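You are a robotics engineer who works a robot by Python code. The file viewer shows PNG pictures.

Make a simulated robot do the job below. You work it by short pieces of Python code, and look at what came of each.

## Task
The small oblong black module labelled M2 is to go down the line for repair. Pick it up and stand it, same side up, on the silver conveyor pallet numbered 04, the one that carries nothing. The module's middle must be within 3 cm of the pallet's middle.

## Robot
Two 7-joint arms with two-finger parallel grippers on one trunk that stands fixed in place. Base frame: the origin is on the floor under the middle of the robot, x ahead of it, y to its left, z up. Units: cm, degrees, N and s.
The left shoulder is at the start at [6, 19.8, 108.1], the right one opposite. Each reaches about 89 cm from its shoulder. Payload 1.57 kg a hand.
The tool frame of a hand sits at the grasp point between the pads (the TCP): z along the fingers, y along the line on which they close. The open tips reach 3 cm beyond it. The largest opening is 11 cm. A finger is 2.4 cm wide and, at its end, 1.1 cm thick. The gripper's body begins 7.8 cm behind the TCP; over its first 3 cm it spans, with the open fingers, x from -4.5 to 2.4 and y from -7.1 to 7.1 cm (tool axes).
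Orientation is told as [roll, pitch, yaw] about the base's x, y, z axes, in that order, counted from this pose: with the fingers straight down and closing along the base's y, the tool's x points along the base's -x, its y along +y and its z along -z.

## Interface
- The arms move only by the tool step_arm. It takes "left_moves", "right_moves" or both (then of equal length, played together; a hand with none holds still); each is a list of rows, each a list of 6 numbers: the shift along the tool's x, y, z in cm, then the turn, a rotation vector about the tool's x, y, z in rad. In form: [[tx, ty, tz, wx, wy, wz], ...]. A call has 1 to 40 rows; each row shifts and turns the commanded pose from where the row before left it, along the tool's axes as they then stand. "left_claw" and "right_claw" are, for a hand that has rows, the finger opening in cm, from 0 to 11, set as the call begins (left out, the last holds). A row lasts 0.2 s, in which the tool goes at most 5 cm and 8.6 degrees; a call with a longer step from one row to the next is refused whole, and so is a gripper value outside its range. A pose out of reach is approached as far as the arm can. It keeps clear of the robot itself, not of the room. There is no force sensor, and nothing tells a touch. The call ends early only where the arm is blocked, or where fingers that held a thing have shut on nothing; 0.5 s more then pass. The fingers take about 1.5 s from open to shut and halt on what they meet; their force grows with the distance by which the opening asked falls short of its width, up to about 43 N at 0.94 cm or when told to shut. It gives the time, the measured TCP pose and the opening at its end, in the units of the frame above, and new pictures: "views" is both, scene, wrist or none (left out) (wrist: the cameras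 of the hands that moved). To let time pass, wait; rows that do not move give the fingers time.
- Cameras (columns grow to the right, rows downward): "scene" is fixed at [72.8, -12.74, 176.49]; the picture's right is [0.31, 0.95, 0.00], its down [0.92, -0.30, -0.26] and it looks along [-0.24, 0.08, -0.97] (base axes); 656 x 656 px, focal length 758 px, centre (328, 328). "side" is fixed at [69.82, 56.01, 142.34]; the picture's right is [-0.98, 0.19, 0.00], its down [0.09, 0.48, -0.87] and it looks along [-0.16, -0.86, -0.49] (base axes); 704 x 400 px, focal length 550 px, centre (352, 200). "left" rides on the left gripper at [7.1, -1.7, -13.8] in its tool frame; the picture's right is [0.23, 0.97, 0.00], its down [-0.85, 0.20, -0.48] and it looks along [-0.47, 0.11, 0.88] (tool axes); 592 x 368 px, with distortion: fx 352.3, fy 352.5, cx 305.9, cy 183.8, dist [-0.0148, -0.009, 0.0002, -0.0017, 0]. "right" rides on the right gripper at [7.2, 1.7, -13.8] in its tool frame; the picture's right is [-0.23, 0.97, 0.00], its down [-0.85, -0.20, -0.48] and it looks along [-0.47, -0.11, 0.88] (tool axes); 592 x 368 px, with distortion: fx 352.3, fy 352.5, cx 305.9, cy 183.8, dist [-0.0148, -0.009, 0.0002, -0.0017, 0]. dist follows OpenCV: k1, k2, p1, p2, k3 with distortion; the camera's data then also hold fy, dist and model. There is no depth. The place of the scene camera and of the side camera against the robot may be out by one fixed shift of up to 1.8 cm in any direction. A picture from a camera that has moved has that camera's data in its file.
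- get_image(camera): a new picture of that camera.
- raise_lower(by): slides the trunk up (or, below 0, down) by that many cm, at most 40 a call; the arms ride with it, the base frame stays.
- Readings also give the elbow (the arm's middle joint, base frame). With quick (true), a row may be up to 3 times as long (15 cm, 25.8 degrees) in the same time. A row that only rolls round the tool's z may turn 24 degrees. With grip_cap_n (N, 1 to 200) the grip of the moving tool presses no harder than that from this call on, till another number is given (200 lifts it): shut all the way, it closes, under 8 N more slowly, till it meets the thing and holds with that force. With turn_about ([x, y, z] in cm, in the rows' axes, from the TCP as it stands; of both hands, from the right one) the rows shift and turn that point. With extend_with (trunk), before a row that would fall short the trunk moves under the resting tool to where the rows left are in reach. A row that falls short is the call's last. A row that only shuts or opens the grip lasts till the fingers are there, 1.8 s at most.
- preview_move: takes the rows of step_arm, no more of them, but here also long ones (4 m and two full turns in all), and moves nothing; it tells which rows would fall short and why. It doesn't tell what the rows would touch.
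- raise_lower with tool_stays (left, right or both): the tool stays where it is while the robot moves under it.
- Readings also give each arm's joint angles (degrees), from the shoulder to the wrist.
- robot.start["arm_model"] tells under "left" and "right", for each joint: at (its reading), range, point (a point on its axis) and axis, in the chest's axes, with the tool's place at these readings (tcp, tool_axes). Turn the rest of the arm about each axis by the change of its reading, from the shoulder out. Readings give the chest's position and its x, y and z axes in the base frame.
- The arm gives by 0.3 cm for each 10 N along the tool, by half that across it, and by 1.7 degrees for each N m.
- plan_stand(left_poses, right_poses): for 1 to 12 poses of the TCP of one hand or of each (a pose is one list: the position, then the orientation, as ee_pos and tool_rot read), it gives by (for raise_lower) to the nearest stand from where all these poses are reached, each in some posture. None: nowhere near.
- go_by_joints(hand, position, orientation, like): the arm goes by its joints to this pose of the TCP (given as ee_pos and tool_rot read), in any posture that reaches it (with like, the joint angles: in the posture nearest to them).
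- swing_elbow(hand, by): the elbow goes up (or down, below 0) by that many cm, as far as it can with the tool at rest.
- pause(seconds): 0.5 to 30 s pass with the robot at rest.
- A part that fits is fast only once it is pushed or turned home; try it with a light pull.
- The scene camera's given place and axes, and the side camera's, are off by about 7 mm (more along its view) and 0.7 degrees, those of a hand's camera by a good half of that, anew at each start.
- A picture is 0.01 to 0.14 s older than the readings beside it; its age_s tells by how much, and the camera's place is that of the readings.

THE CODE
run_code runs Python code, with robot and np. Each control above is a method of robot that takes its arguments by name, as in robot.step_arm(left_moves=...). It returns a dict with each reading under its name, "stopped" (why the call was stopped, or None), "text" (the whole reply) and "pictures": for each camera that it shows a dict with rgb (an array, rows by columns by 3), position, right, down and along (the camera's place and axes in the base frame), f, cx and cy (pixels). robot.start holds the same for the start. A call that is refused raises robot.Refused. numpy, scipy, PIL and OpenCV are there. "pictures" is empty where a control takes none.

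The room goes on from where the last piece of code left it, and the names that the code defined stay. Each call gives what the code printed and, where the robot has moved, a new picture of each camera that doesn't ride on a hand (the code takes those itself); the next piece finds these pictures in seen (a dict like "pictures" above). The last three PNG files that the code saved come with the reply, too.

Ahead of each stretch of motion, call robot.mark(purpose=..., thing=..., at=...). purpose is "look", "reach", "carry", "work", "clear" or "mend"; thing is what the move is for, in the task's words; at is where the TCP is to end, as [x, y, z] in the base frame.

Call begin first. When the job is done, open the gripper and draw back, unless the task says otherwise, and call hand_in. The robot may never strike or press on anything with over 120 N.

Request:
begin()

```text
The code runs in /workdir/runs/start0.
t: 0.0
left_ee_pos: [51.29, 14.74, 110.78]
left_tool_rot: [0.0, 0.0, 0.0]
left_finger_gap: 11.0
left_joint angles: [-47.8, 23.9, -41.0, 83.8, -4.4, 80.8, 9.7]
left_elbow: [17.61, 20.04, 136.68]
right_ee_pos: [39.56, -23.84, 110.58]
right_tool_rot: [0.0, 0.0, 0.0]
right_finger_gap: 10.99
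right_joint angles: [9.6, -6.1, 17.5, 109.4, -18.3, 79.7, 11.6]
right_elbow: [6.56, -29.5, 137.71]
trunk travel left (down, up): [-52.9, 6.1]
chest position: [0.23, -0.05, 108.14]
chest axes: [[1.0, 0.0, -0.0013], [0.0, 1.0, 0.0003], [0.0013, -0.0003, 1.0]]
at 0 s; pictures: scene, side
```

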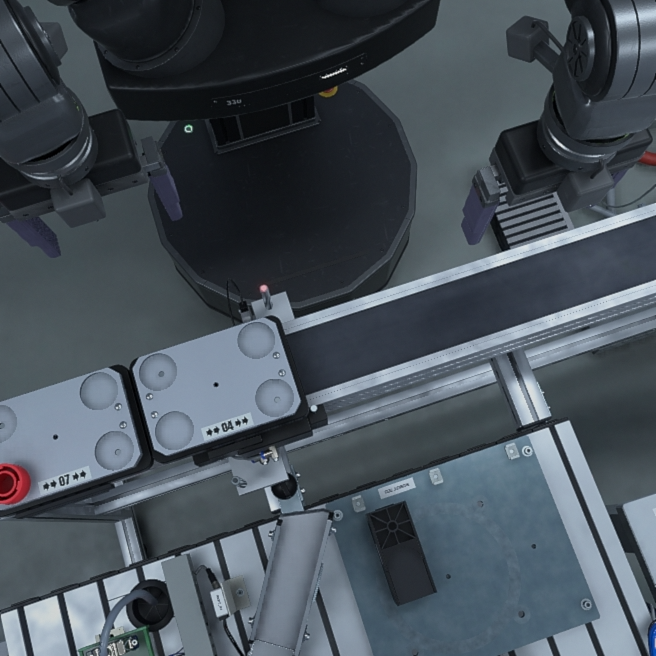

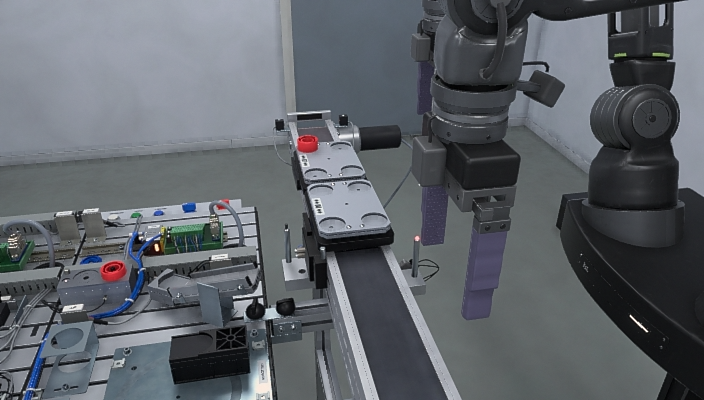

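```python
from PIL import Image
import cv2
print(robot.start.keys())
print(robot.start['arm_model'])
P={}
for c in ['scene','side','left','right']:
    r=robot.get_image(camera=c)
    P[c]=r['pictures'][c]
    print(c,{k:v for k,v in P[c].items() if k!='rgb'})
def crop(p,box,s,name):
    im=Image.fromarray(p['rgb']).crop(box)
    im=im.resize((im.width*s,im.height*s),Image.BICUBIC); im.save(name)
crop(P['scene'],(330,460,490,620),6,'a.png')
crop(P['side'],(140,300,300,400),6,'b.png')
Image.fromarray(np.vstack([P['left']['rgb'],P['right']['rgb']])).save('c.png')
```

```text
dict_keys(['stopped', 'text', 't', 'left_ee_pos', 'left_tool_rot', 'left_finger_gap', 'left_joint angles', 'left_elbow', 'right_ee_pos', 'right_tool_rot', 'right_finger_gap', 'right_joint angles', 'right_elbow', 'trunk travel left (down, up)', 'chest position', 'chest axes', 'pictures', 'arm_model'])
{'left': {'at': [-47.76, 23.95, -41.02, 83.79, -4.43, 80.77, 9.68], 'range': [[-129.0, 129.0], [-84.0, 118.0], [-147.0, 147.0], [2.0, 147.0], [-164.0, 164.0], [-81.0, 81.0], [-172.0, 172.0]], 'point': [[5.88, 14.38, -15.03], [5.86, 19.88, 0.02], [8.37, 20.17, 8.91], [17.65, 20.23, 28.7], [28.69, 18.63, 30.57], [50.87, 14.86, 26.99], [50.89, 14.86, 19.99]], 'axis': [[-0.0012, 0.3432, 0.9393], [0.7406, 0.6314, -0.2298], [-0.2716, -0.0314, -0.9619], [0.1554, 0.9849, -0.076], [-0.9736, 0.1657, 0.1571], [0.1679, 0.9858, 0.0002], [-0.0033, 0.0004, 1.0]], 'slides': [False, False, False, False, False, False, False], 'tcp': [50.95, 14.85, 2.69], 'tool_axes': [[-1.0, -0.0002, -0.0033], [-0.0002, 1.0, -0.0004], [0.0033, -0.0004, -1.0]]}, 'right': {'at': [9.56, -6.09, 17.52, 109.45, -18.34, 79.72, 11.64], 'range': [[-129.0, 129.0], [-84.0, 118.0], [-147.0, 147.0], [2.0, 147.0], [-164.0, 164.0], [-81.0, 81.0], [-172.0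, 172.0]], 'point': [[5.88, -14.31, -15.02], [5.86, -19.81, 0.04], [4.88, -22.8, 8.72], [6.15, -29.44, 29.51], [17.31, -28.3, 30.99], [39.27, -23.77, 26.95], [39.28, -23.77, 19.95]], 'axis': [[0.0012, 0.3426, -0.9395], [0.1657, 0.9264, 0.338], [-0.1059, -0.3241, 0.9401], [-0.1372, 0.9411, 0.309], [0.9639, 0.1987, -0.1772], [-0.202, 0.9794, -0.0006], [0.0015, -0.0003, -1.0]], 'slides': [False, False, False, False, False, False, False], 'tcp': [39.3, -23.78, 2.65], 'tool_axes': [[-1.0, -0.0002, -0.0015], [-0.0002, 1.0, -0.0003], [0.0015, -0.0003, -1.0]]}}
scene {'position': array([ 72.8 , -12.74, 176.49]), 'right': array([0.3082, 0.9513, 0.    ]), 'down': array([ 0.9193, -0.2978, -0.2573]), 'along': array([-0.2447,  0.0793, -0.9663]), 'f': 758.1, 'cx': 328.0, 'cy': 328.0, 'age_s': 0.099}
side {'position': array([ 69.82,  56.01, 142.34]), 'right': array([-0.9824,  0.1867,  0.    ]), 'down': array([ 0.0917,  0.4826, -0.871 ]), 'along': array([-0.1626, -0.8557, -0.4912]), 'f': 549.5, 'cx': 352.0, 'cy': 200.0, 'age_s': 0.112}
left {'position': array([ 44.21,  13.22, 124.5 ]), 'right': array([-2.277e-01,  9.737e-01, -3.000e-04]), 'down': array([0.8545, 0.2   , 0.4793]), 'along': array([ 0.4669,  0.109 , -0.8776]), 'f': 352.3, 'cx': 305.9, 'cy': 183.8, 'fy': 352.5, 'dist': array([-0.0148, -0.009 ,  0.0002, -0.0017,  0.    ]), 'model': 'radial', 'age_s': 0.031}
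right {'position': array([ 32.47, -22.32, 124.51]), 'right': array([ 2.264e-01,  9.741e-01, -9.000e-04]), 'down': array([ 0.8555, -0.1983,  0.4784]), 'along': array([ 0.4659, -0.1092, -0.8781]), 'f': 352.3, 'cx': 305.9, 'cy': 183.8, 'fy': 352.5, 'dist': array([-0.0148, -0.009 ,  0.0002, -0.0017,  0.    ]), 'model': 'radial', 'age_s': 0.044}
at 0 s; pictures: a.png, b.png, c.png
```

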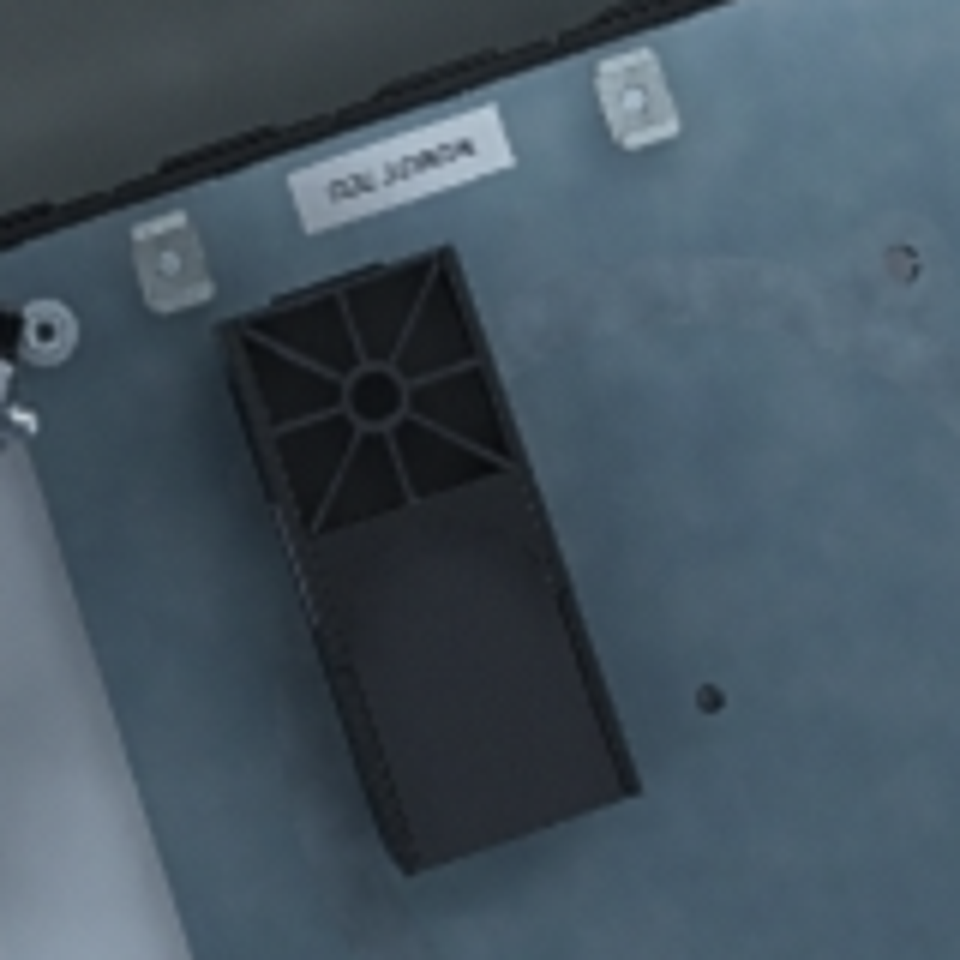

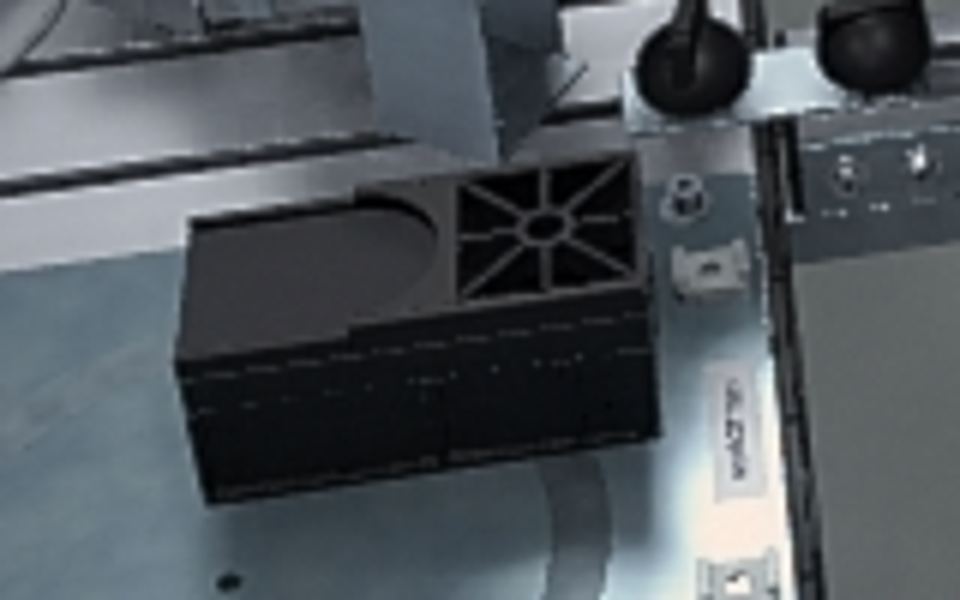

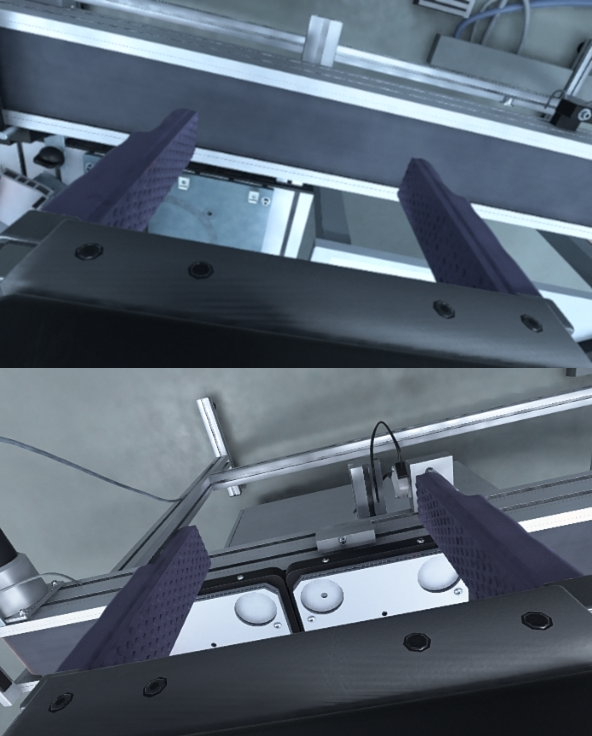

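```python
def ray(p,u,v):
    if 'dist' in p:
        K=np.array([[p['f'],0,p['cx']],[0,p['fy'],p['cy']],[0,0,1]])
        x,y=cv2.undistortPoints(np.array([[[u,v]]],float),K,np.array(p['dist']))[0,0]
    else:
        x,y=(u-p['cx'])/p['f'],(v-p['cy'])/p['f']
    d=np.array(p['along'])+x*np.array(p['right'])+y*np.array(p['down'])
    return np.array(p['position'],float),d/np.linalg.norm(d)
def tri(*rs):
    A=np.zeros((3,3));b=np.zeros(3)
    for o,d in rs:
        M=np.eye(3)-np.outer(d,d);A+=M;b+=M@o
    X=np.linalg.solve(A,b)
    return X.round(2),[round(float(np.linalg.norm(np.cross(X-o,d))),2) for o,d in rs]
def onz(p,u,v,z):
    o,d=ray(p,u,v);return (o+d*(z-o[2])/d[2]).round(2)
def proj(p,X):
    d=np.array(X,float)-p['position'];c=np.array([d@p['right'],d@p['down'],d@p['along']])
    if 'dist' in p:
        K=np.array([[p['f'],0,p['cx']],[0,p['fy'],p['cy']],[0,0,1]])
        return cv2.projectPoints(c[None],np.zeros(3),np.zeros(3),K,np.array(p['dist']))[0][0,0]
    return np.array([p['cx']+p['f']*c[0]/c[2],p['cy']+p['f']*c[1]/c[2]])
S=P['scene'];D=P['side']
sc=lambda u,v:ray(S,330+u/6-.5,460+v/6-.5)
sd=lambda u,v:ray(D,140+u/6-.5,300+v/6-.5)
for n,a,b in [('nr',(218,325),(637,152)),('nl',(452,243),(648,285)),('fl',(642,793),(175,360)),('fr',(408,876),(190,218)),('hub',(376,396),(546,227)),('screw',(45,331),(686,196)),('clip',(170,262),(711,268)),('label',(402,170),(737,430))]:
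    print(n,tri(sc(*a),sd(*b)))
crop(S,(120,290,340,490),5,'a.png')
crop(D,(280,150,440,300),6,'b.png')
im=Image.fromarray(S['rgb']).crop((370,470,425,505)).resize((880,560),Image.LANCZOS).rotate(162,Image.BICUBIC);im.save('c.png')
```

```text
nr (array([73.1 , -7.97, 86.02]), [0.67, 0.67])
nl (array([72.99, -3.17, 86.14]), [0.62, 0.62])
fl (array([83.7 , -3.04, 85.85]), [0.67, 0.67])
fr (array([83.76, -7.74, 85.88]), [0.7, 0.7])
hub (array([75.29, -5.5 , 86.2 ]), [0.67, 0.67])
screw (array([ 72.15, -11.11,  81.54]), [0.7, 0.7])
clip (array([71.62, -8.27, 81.6 ]), [0.69, 0.69])
label (array([71.29, -3.13, 81.1 ]), [0.64, 0.64])
at 0 s; pictures: a.png, b.png, c.png
```

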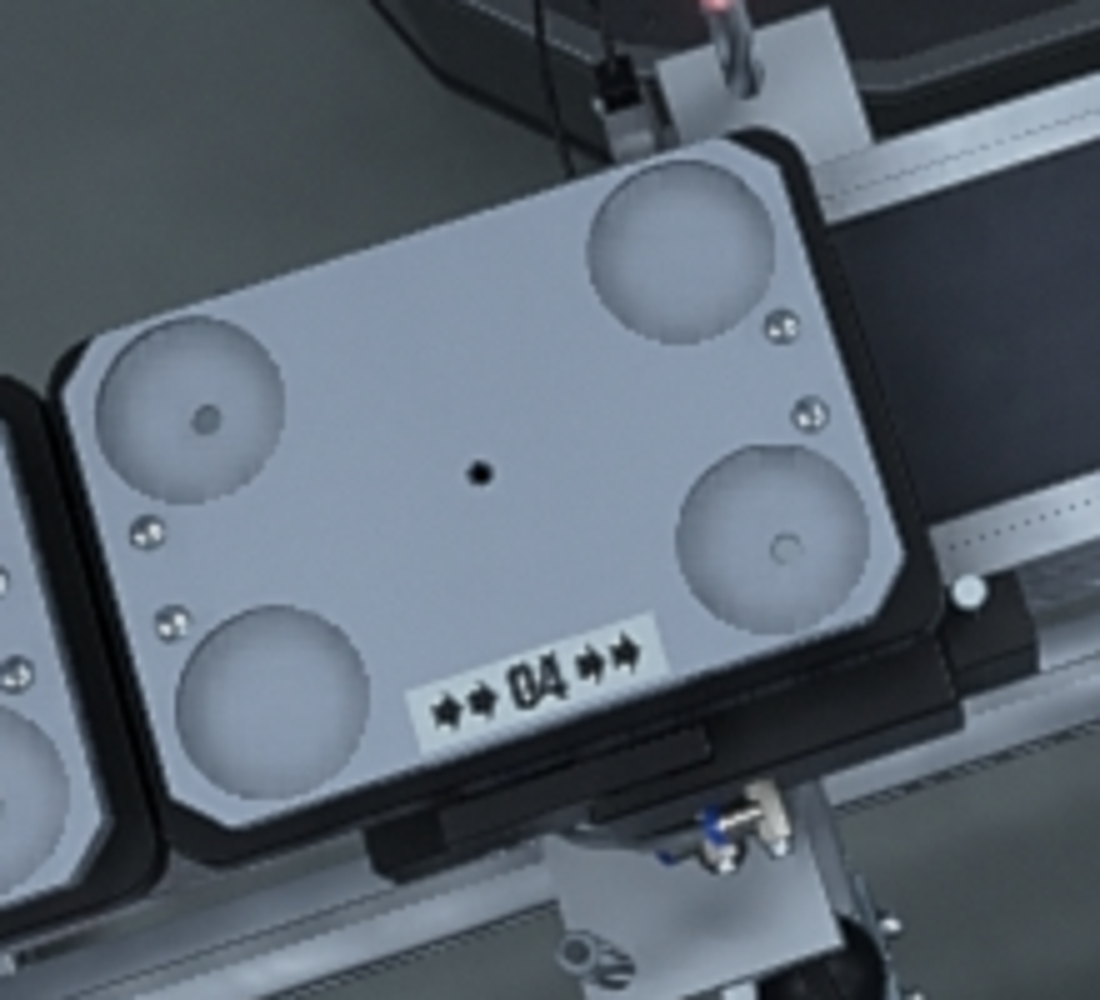

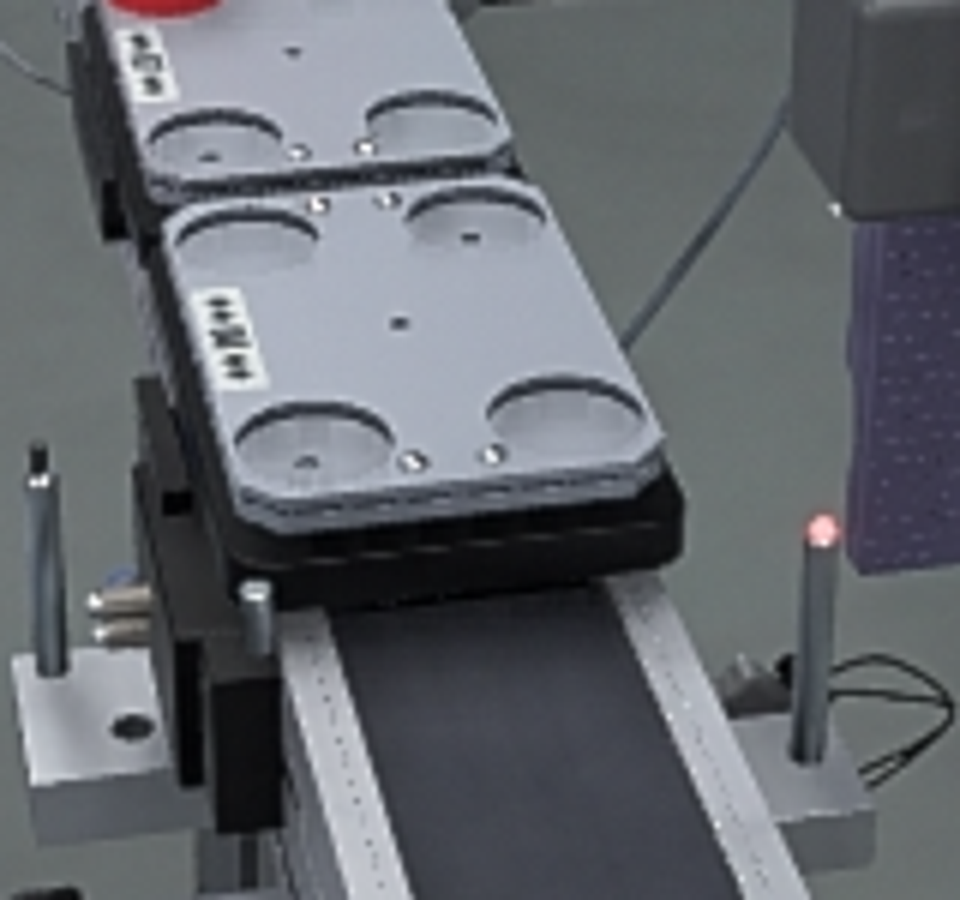

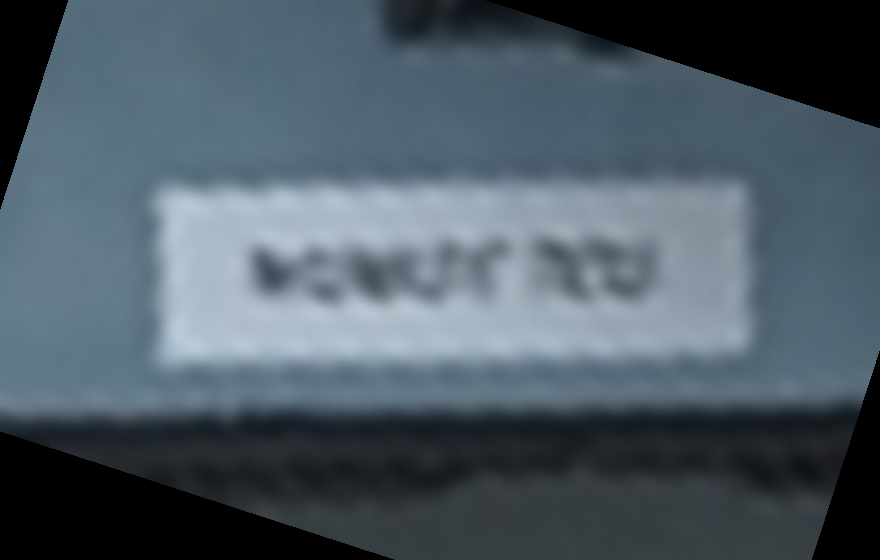

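```python
sc2=lambda u,v:ray(S,120+u/5-.5,290+v/5-.5)
sd2=lambda u,v:ray(D,280+u/6-.5,150+v/6-.5)
for n,a,b in [('mid',(480,473),(400,323)),('s1',(781,326),(491,455)),('s2',(810,413),(414,461)),('s3',(147,532),(387,201)),('s4',(172,623),(317,205)),('pin',(968,591),(256,588)),('led',(716,-5),(823,528))]:
    print(n,tri(sc2(*a),sd2(*b)))
crop(D,(0,180,300,400),4,'a.png')
crop(P['right'],(180,130,480,310),4,'b.png')
crop(P['left'],(0,120,330,280),4,'c.png')
```

```text
mid (array([ 55.85, -19.39,  98.66]), [0.6, 0.6])
s1 (array([ 54.77, -12.52,  98.6 ]), [0.61, 0.61])
s2 (array([ 56.75, -12.48,  98.67]), [0.6, 0.6])
s3 (array([ 54.96, -26.28,  98.72]), [0.63, 0.63])
s4 (array([ 56.98, -26.24,  98.8 ]), [0.64, 0.64])
pin (array([ 61.05, -10.4 ,  96.78]), [0.61, 0.61])
led (array([ 46.33, -11.7 ,  95.9 ]), [0.5, 0.5])
at 0 s; pictures: a.png, b.png, c.png
```

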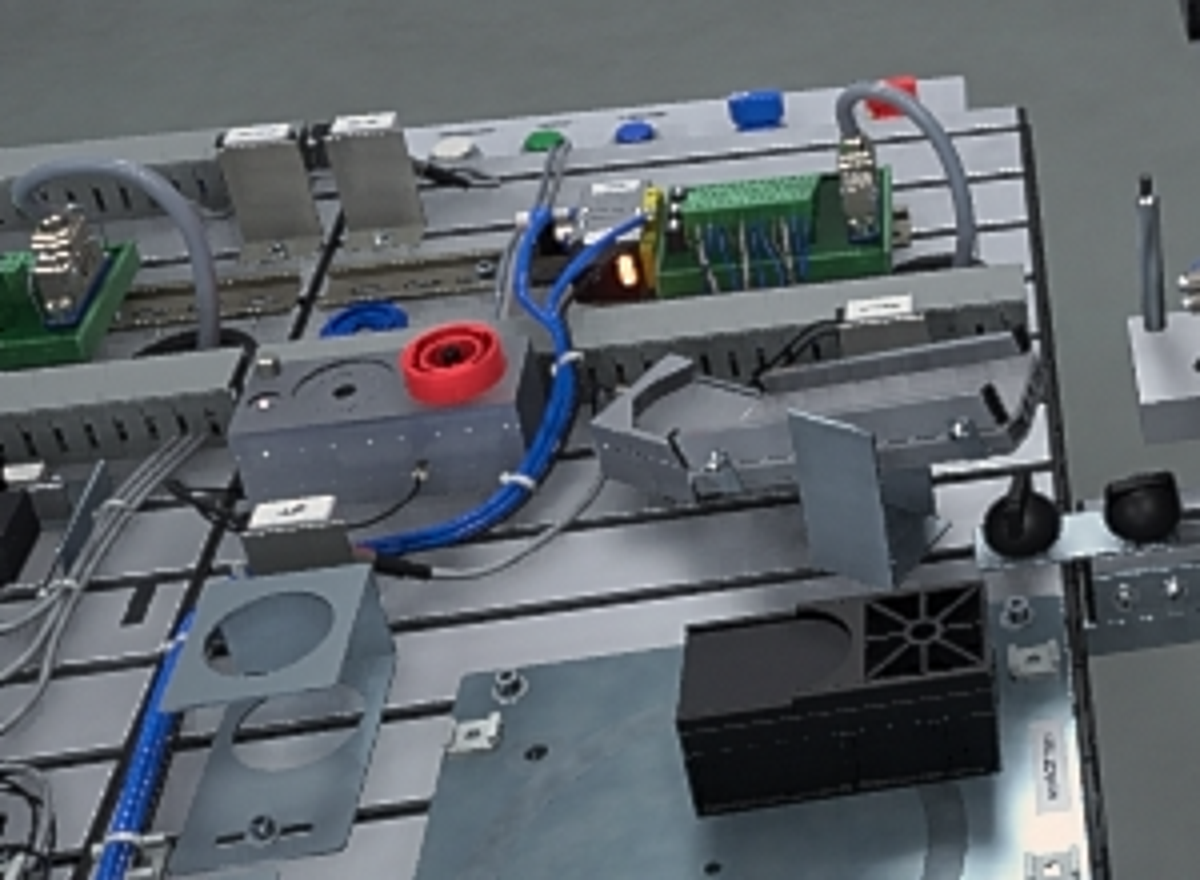

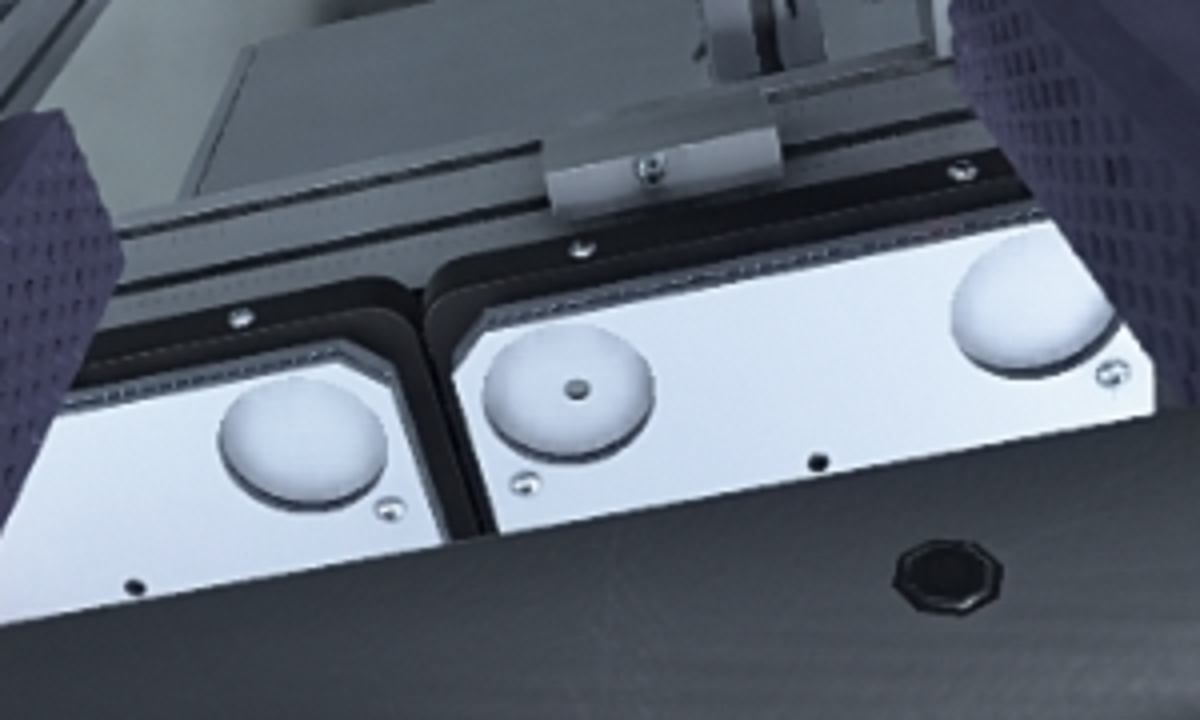

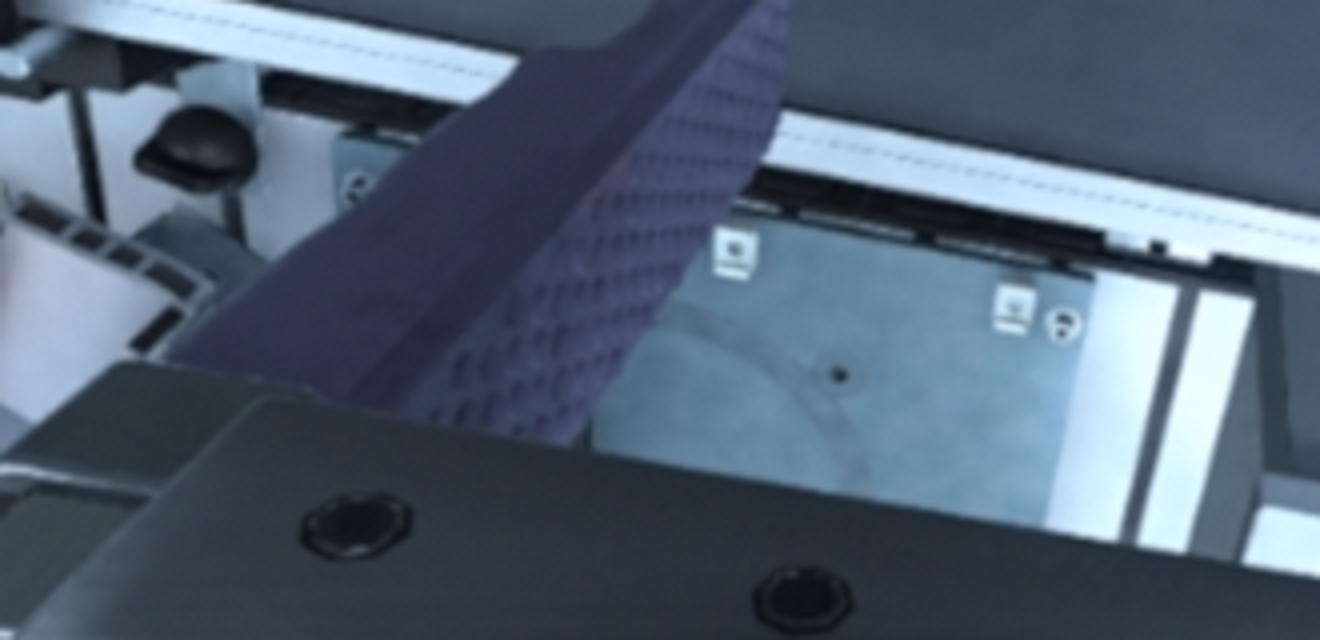

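```python
Rr=P['right'];Lf=P['left']
rr=lambda u,v:ray(Rr,180+u/4-.5,130+v/4-.5)
ll=lambda u,v:ray(Lf,u/4-.5,120+v/4-.5)
for n,a,b,c in [('mid',(480,473),(400,323),(818,462)),('s1',(781,326),(491,455),(1113,373)),('s3',(147,532),(387,201),(525,484))]:
    print(n,tri(sc2(*a),rr(*c)),tri(sd2(*b),rr(*c)))
print('clip2',tri(sc(634,99),ll(735,248)))
print('hole',tri(sc(903,262),ll(839,375)))
print('screw',tri(sc(45,331),ll(357,190)),tri(sd(686,196),ll(357,190)))
crop(S,(220,440,620,656),3,'a.png')
crop(D,(130,240,310,400),6,'b.png')
for hand in ['left','right']:
  for pitch in [0,-15,-30]:
    for yaw in [0,90,-90]:
        try:
            r=robot.plan_stand(**{hand+'_poses':[[78.4,-5.5,84.5,0,pitch,0],[78.4,-5.5,106,0,pitch,0],[55.8,-19.4,102,0,pitch,yaw]]})
            print(hand,pitch,yaw,r['text'])
        except Exception as e: print(e)
```

```text
mid (array([ 55.01, -19.66,  97.52]), [0.19, 0.19]) (array([ 55.79, -20.12,  97.57]), [0.67, 0.67])
s1 (array([ 53.95, -12.65,  97.55]), [0.17, 0.17]) (array([ 54.68, -13.05,  97.65]), [0.67, 0.67])
s3 (array([ 54.03, -26.68,  97.56]), [0.2, 0.2]) (array([ 54.9 , -27.26,  97.5 ]), [0.69, 0.69])
clip2 (array([70.77,  1.85, 81.23]), [0.0, 0.0])
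hole (array([75.51,  5.93, 80.93]), [0.08, 0.08])
screw (array([ 71.49, -11.09,  81.09]), [0.07, 0.07]) (array([ 72.65, -12.07,  80.05]), [0.5, 0.5])
left 0 0 by: None
left 0 90 by: None
left 0 -90 by: None
left -15 0 by: None
left -15 90 by: None
left -15 -90 by: None
left -30 0 by: None
left -30 90 by: None
left -30 -90 by: None
right 0 0 by: None
right 0 90 by: None
right 0 -90 by: None
right -15 0 by: None
right -15 90 by: None
right -15 -90 by: None
right -30 0 by: None
right -30 90 by: None
right -30 -90 by: None
at 0 s; pictures: scene, side, a.png, b.png
```

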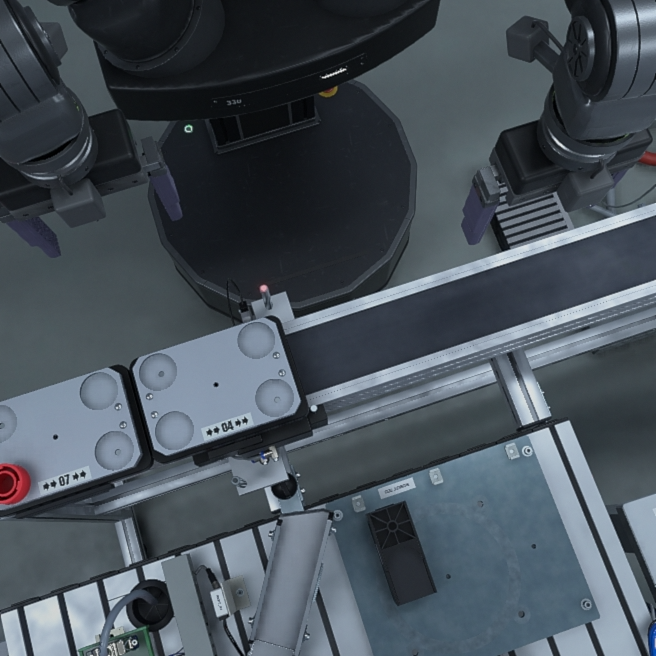

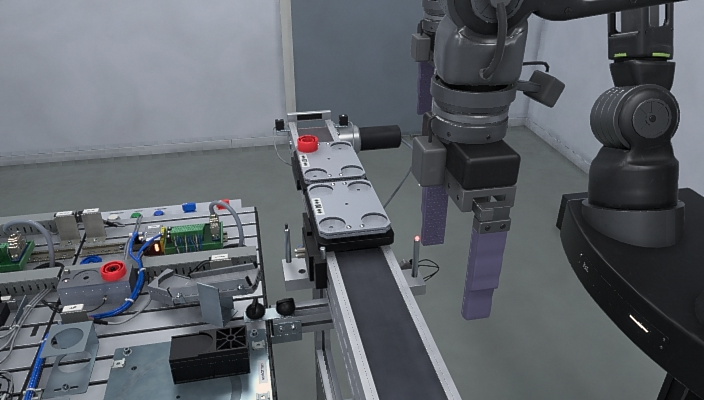

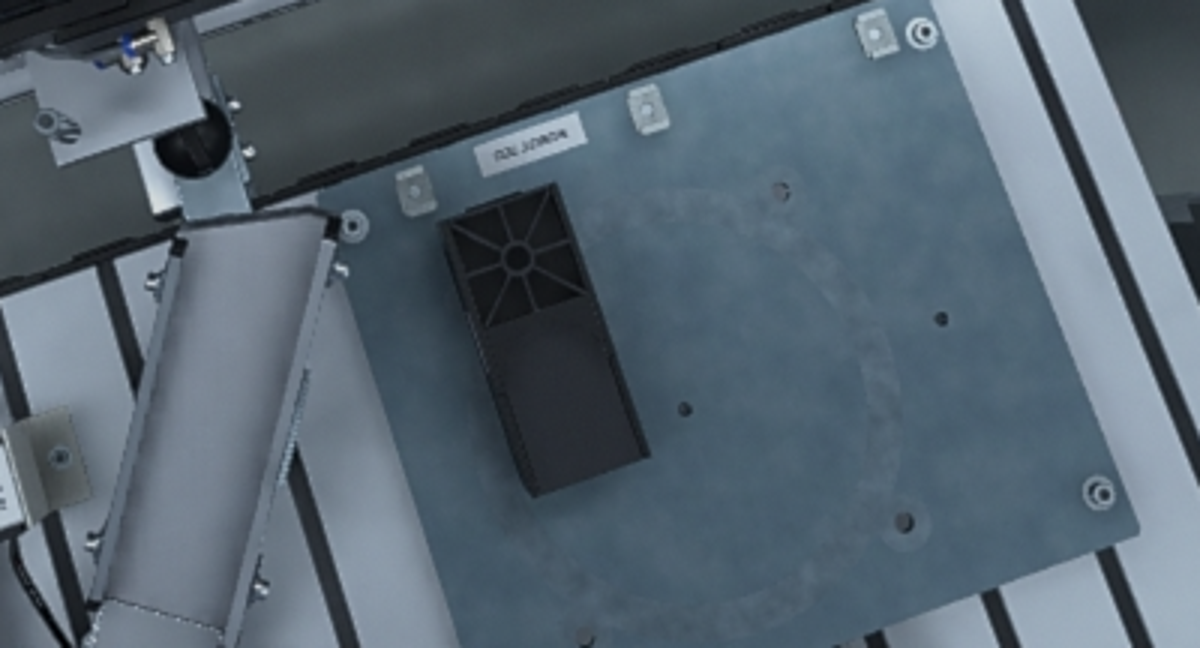

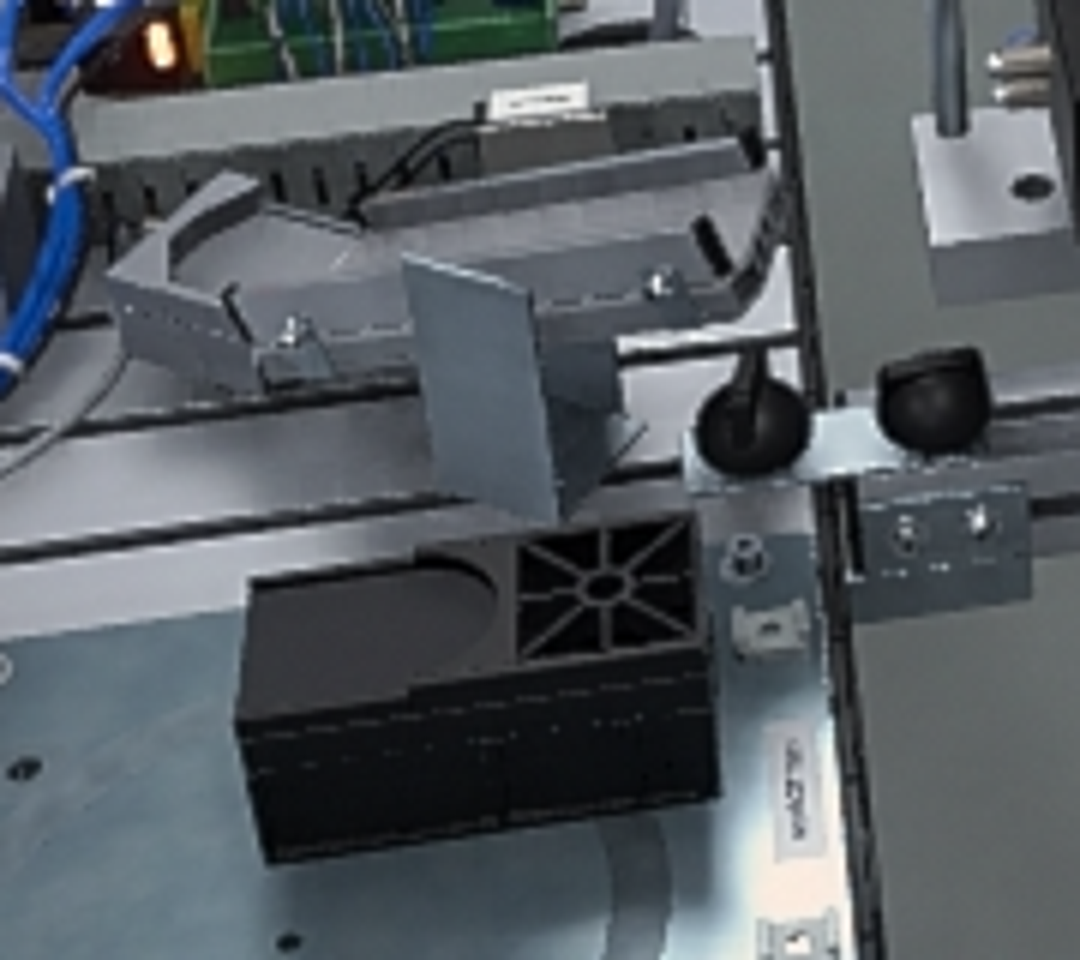

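```python
sc3=lambda u,v:ray(S,220+u/3-.5,440+v/3-.5)
sd3=lambda u,v:ray(D,130+u/6-.5,240+v/6-.5)
for n,a,b in [('chute near corner',(329,238),(700,222)),('chute other',(177,253),(745,135)),('screw',(341,270),(658,283)),('screw far',(261,588),(291,330)),('bracket1',(306,370),(530,292)),('bracket2',(283,478),(404,255)),('post',(48,122),(None,None))]:
    if b[0]: print(n,tri(sc3(*a),sd3(*b)))
print('post',tri(sc3(48,122),sd2(38,478)))
# conveyor rails in scene at z=94.3
for uv in [(310,392),(313,402),(500,327),(503,338),(500,250),(503,262)]:
    print(uv,onz(S,*uv,94.3))
print(proj(D,Lf['position']),proj(S,Lf['position']))
crop(D,(390,0,590,330),3,'a.png')
crop(S,(440,0,656,260),4,'b.png')
crop(S,(260,220,560,460),4,'c.png')
for pitch in [-15,-20,-22,-25,-30,-35]:
    print(pitch,[robot.plan_stand(right_poses=[p+[0,pitch,0]])['text'] for p in [[77.8,-5.5,84],[76.5,-5.5,84],[75,-5.5,92],[72,-5.5,104],[55,-19.6,100.5]]])
```

```text
chute near corner (array([ 72.41, -12.23,  91.69]), [0.67, 0.67])
chute other (array([ 71.21, -17.69,  90.33]), [0.69, 0.69])
screw (array([ 73.61, -12.14,  90.  ]), [0.67, 0.67])
screw far (array([ 83.77, -18.51,  84.9 ]), [0.75, 0.75])
bracket1 (array([ 76.81, -14.44,  88.41]), [0.87, 0.87])
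bracket2 (array([ 80.1 , -16.39,  88.58]), [0.83, 0.83])
post (array([ 65.59, -20.53,  94.16]), [0.69, 0.69])
(310, 392) [ 58.29 -10.11  94.3 ]
(313, 402) [ 59.45 -10.14  94.3 ]
(500, 327) [57.83 12.41 94.3 ]
(503, 338) [59.12 12.26 94.3 ]
(500, 250) [49.24 15.75 94.3 ]
(503, 262) [50.72 15.54 94.3 ]
[542.4445757  117.25488423] [531.09293239  64.14482738]
-15 ['by: None', 'by: None', 'by: None', 'by: None', 'by: 0.0']
-20 ['by: None', 'by: None', 'by: None', 'by: None', 'by: 0.0']
-22 ['by: None', 'by: None', 'by: None', 'by: None', 'by: 0.0']
-25 ['by: None', 'by: None', 'by: 0.0', 'by: 0.0', 'by: 0.0']
-30 ['by: 0.0', 'by: 0.0', 'by: 0.0', 'by: 0.0', 'by: 0.0']
-35 ['by: 0.0', 'by: 0.0', 'by: 0.0', 'by: 0.0', 'by: 0.0']
at 0 s; pictures: scene, side, a.png, b.png, c.png
```

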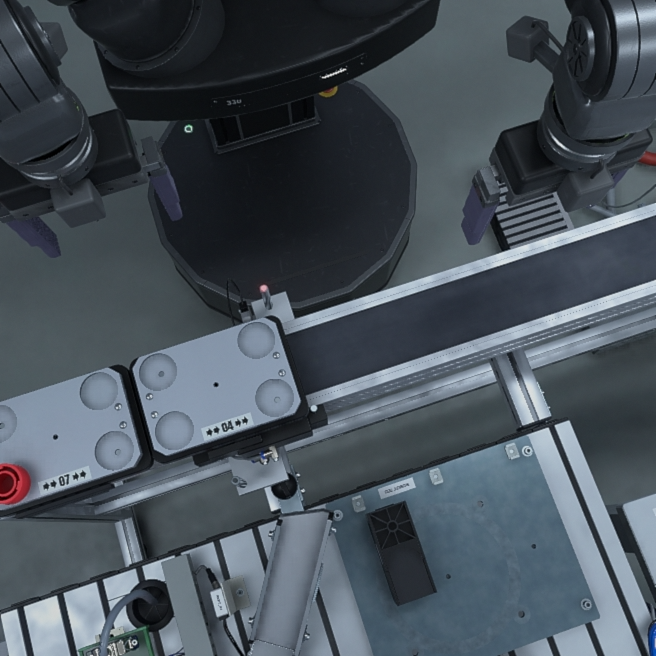

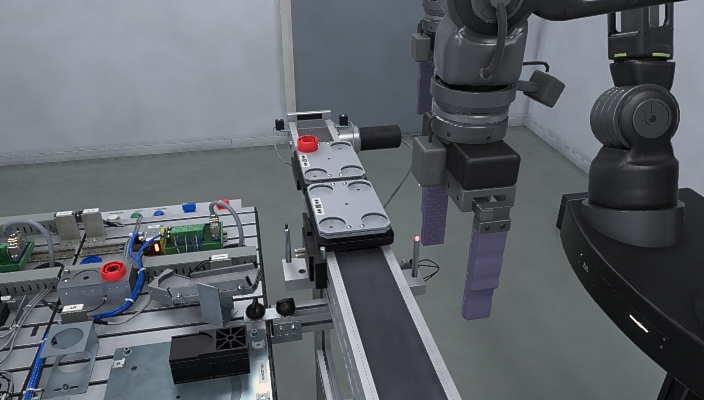

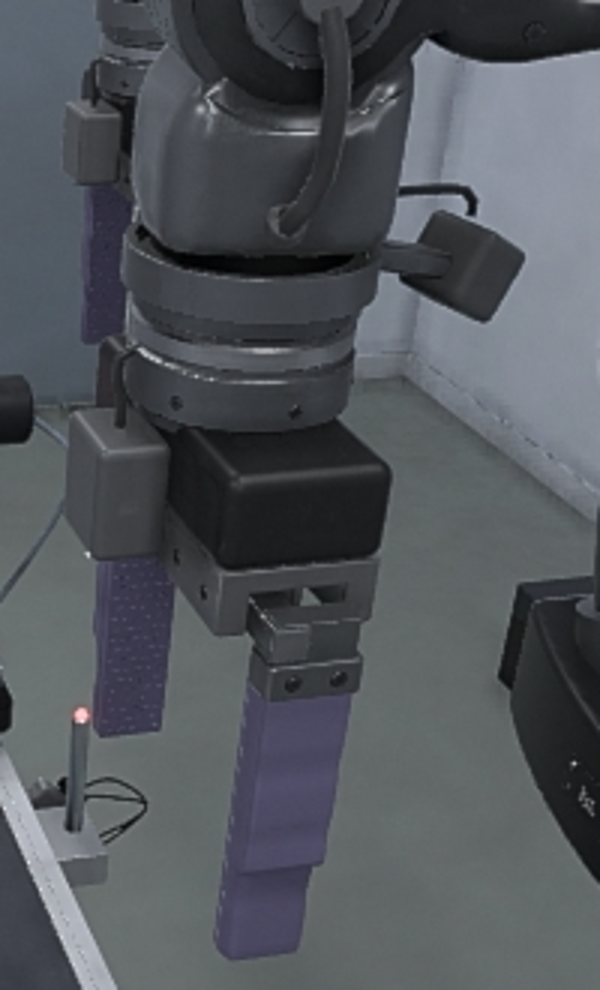

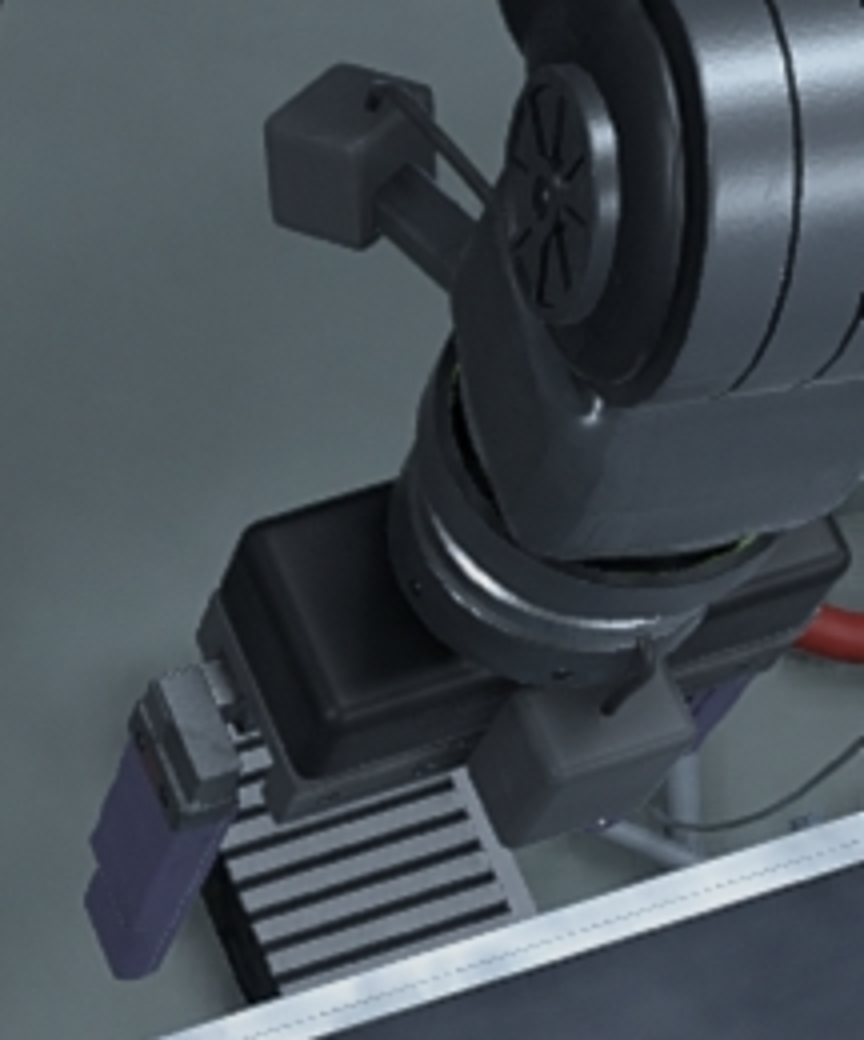

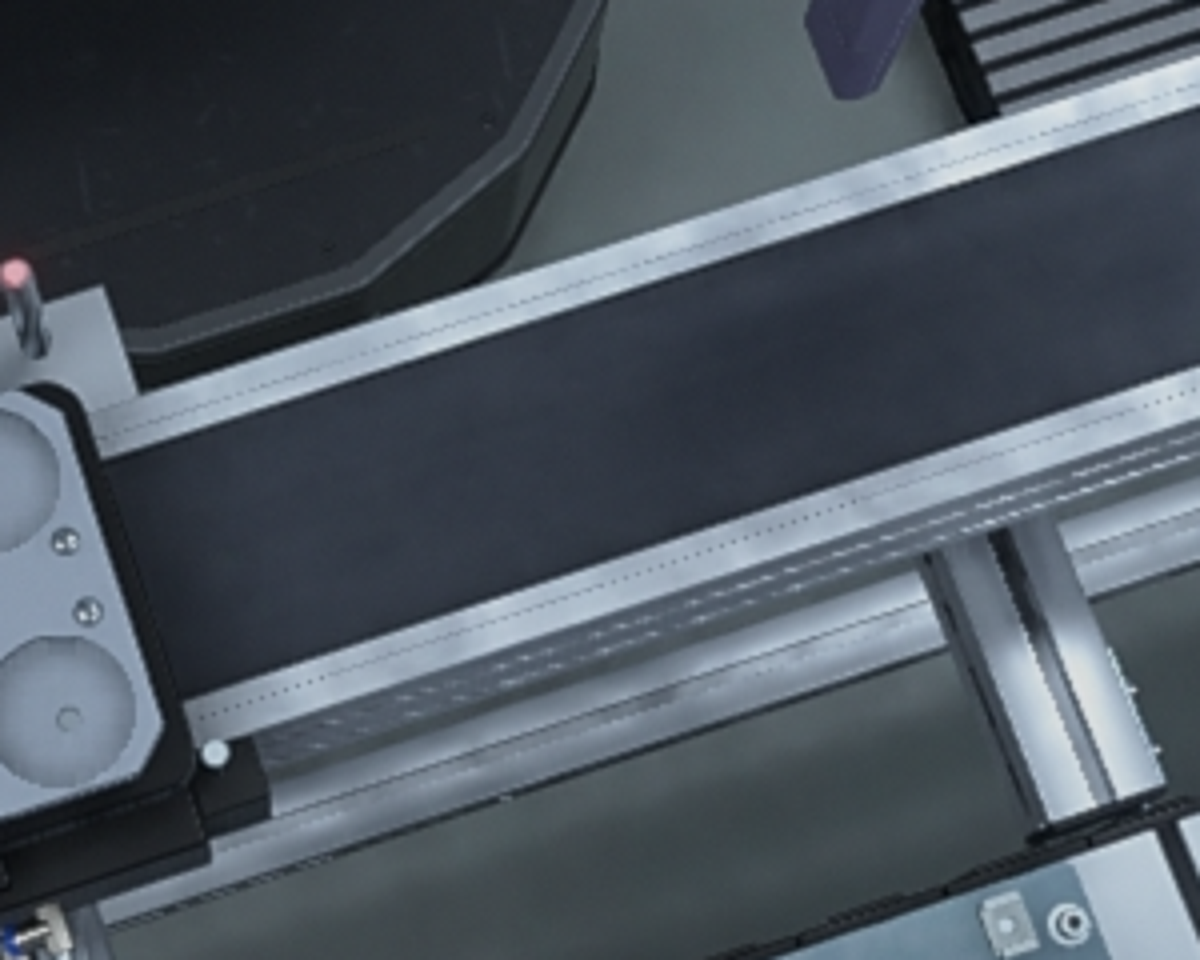

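```python
from scipy.spatial.transform import Rotation as Rot
from scipy.optimize import least_squares
def px(off,s,uv): return (off[0]+uv[0]/s-.5,off[1]+uv[1]/s-.5)
A1=lambda *uv:('scene',px((330,460),6,uv)); B1=lambda *uv:('side',px((140,300),6,uv))
A2=lambda *uv:('scene',px((120,290),5,uv)); B2=lambda *uv:('side',px((280,150),6,uv))
A3=lambda *uv:('scene',px((220,440),3,uv)); B3=lambda *uv:('side',px((130,240),6,uv))
A4=lambda *uv:('scene',px((440,0),4,uv)); B4=lambda *uv:('side',px((390,0),3,uv))
A5=lambda *uv:('scene',px((260,220),4,uv))
R1=lambda *uv:('right',px((180,130),4,uv)); L1=lambda *uv:('left',px((0,120),4,uv))
obs={
'nr':[A1(218,325),B1(637,152)],'nl':[A1(452,243),B1(648,285)],'fl':[A1(642,793),B1(175,360)],'fr':[A1(408,876),B1(190,218)],
'hub':[A1(376,396),B1(546,227)],'screw':[A1(45,331),B1(686,196),L1(357,190)],'clip':[A1(170,262),B1(711,268)],'label':[A1(402,170),B1(737,430)],
'clip2':[A1(634,99),L1(735,248),B1(737,583)],'hole':[A1(903,262),L1(839,375)],'clip3':[A3(876,35),L1(1014,305)],'screw2':[A3(923,33),L1(1063,324)],
'hole2':[A1(710,698),B1(229,582)],
'mid':[A2(480,473),B2(400,323),R1(818,462)],'s1':[A2(781,326),B2(491,455),R1(1113,373)],'s2':[A2(810,413),B2(414,461)],'s3':[A2(147,532),B2(387,201),R1(525,484)],'s4':[A2(172,623),B2(317,205)],
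'mid7':[('scene',(55,436.7)),B2(293,50),R1(135,587)],
'pin':[A2(968,591),B2(256,588),L1(12,62)],'led':[A5(15,272),B2(823,528)],
'chute':[A3(329,238),B3(700,222)],
'body_pp':[A4(848,555),B4(228,475)],'body_mp':[A4(335,712),B4(100,342)],'hled':[A4(603,822),B4(88,555)],
}
def adj(p,v):
    q=dict(p);R=Rot.from_rotvec(np.radians(v[3:])).as_matrix()
    q['position']=p['position']+v[:3]
    for k in ['right','down','along']: q[k]=R@p[k]
    return q
def BA(P,obs,known=[]):
    cams=list(P);names=list(obs)
    X0=np.array([tri(*[ray(P[c],*uv) for c,uv in obs[n]])[0] for n in names])
    def un(x):
        C={c:adj(P[c],x[6*i:6*i+6]) for i,c in enumerate(cams)}
        return C,x[6*len(cams):6*len(cams)+3],x[6*len(cams)+3:].reshape(-1,3)
    def f(x):
        C,sh,X=un(x);r=[sh/1.0]
        for i,c in enumerate(cams):
            v=x[6*i:6*i+6]
            if c in('scene','side'): r+=[(v[:3]-sh)/0.5,v[3:]/0.4]
            else: r+=[v[:3]/0.25,v[3:]/0.3]
        for n,Xi in zip(names,X):
            for c,uv in obs[n]: r.append((proj(C[c],Xi)-uv)/(2 if n.startswith('body') else 0.7))
        for Xi,(c,uv) in known: r.append((proj(C[c],Xi)-uv)/2)
        return np.concatenate(r)
    s=least_squares(f,np.r_[np.zeros(6*len(cams)+3),X0.ravel()],loss='soft_l1')
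    C,sh,X=un(s.x)
    print('cost',s.cost,sh.round(2));print(s.x[:6*len(cams)].reshape(-1,6).round(2))
    return C,dict(zip(names,X.round(2)))
C,X=BA(P,obs)
for k,v in X.items():print(k,v)
def overlay(p,box,s,pts,name):
    im=Image.fromarray(p['rgb']).crop(box);im=np.array(im.resize((im.width*s,im.height*s),Image.BICUBIC))
    for X_ in pts:
        u,v=proj(p,X_);cv2.circle(im,(int((u+.5-box[0])*s),int((v+.5-box[1])*s)),3,(255,255,0),-1)
    Image.fromarray(im).save(name)
tips=lambda T:[np.array(T)+[a,b,-3] for a in(-1.2,1.2) for b in(-6.6,-5.5,5.5,6.6)]
overlay(C['side'],(390,130,590,330),5,tips([51.29,14.74,110.78]),'a.png')
overlay(C['scene'],(440,100,656,260),5,tips([51.29,14.74,110.78]),'b.png')
overlay(C['scene'],(0,100,216,270),5,tips([39.56,-23.84,110.58]),'c.png')
```

```text
cost 7.45846405467827 [ 0.19  0.33 -0.24]
[[ 0.41  0.44  0.09 -0.59 -0.17 -0.18]
 [ 0.03  0.3  -0.68  0.15  0.12 -0.55]
 [-0.28 -0.01  0.23  0.16  0.05 -0.  ]
 [ 0.25 -0.01 -0.2  -0.   -0.04  0.03]]
nr [73.11 -8.43 84.35]
nl [73.03 -3.54 84.51]
fl [83.91 -3.51 84.25]
fr [83.94 -8.28 84.26]
hub [75.35 -5.94 84.56]
screw [ 72.12 -11.69  79.77]
clip [71.6  -8.77 79.8 ]
label [71.3  -3.54 79.33]
clip2 [71.5   1.51 79.69]
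hole [76.33  5.7  79.46]
clip3 [71.57 11.74 79.71]
screw2 [72.1  13.68 79.52]
hole2 [83.2  -1.1  79.37]
mid [ 55.47 -19.83  97.13]
s1 [ 54.43 -12.76  97.15]
s2 [ 56.45 -12.77  97.2 ]
s3 [ 54.5  -26.9   97.14]
s4 [ 56.55 -26.88  97.19]
mid7 [ 55.57 -37.39  97.13]
pin [ 60.86 -10.66  95.25]
led [ 45.85 -11.86  94.41]
chute [ 72.38 -12.7   90.13]
body_pp [ 53.45  19.93 123.44]
body_mp [ 53.39   9.4  123.24]
hled [ 55.63  15.46 118.96]
at 0 s; pictures: a.png, b.png, c.png
```

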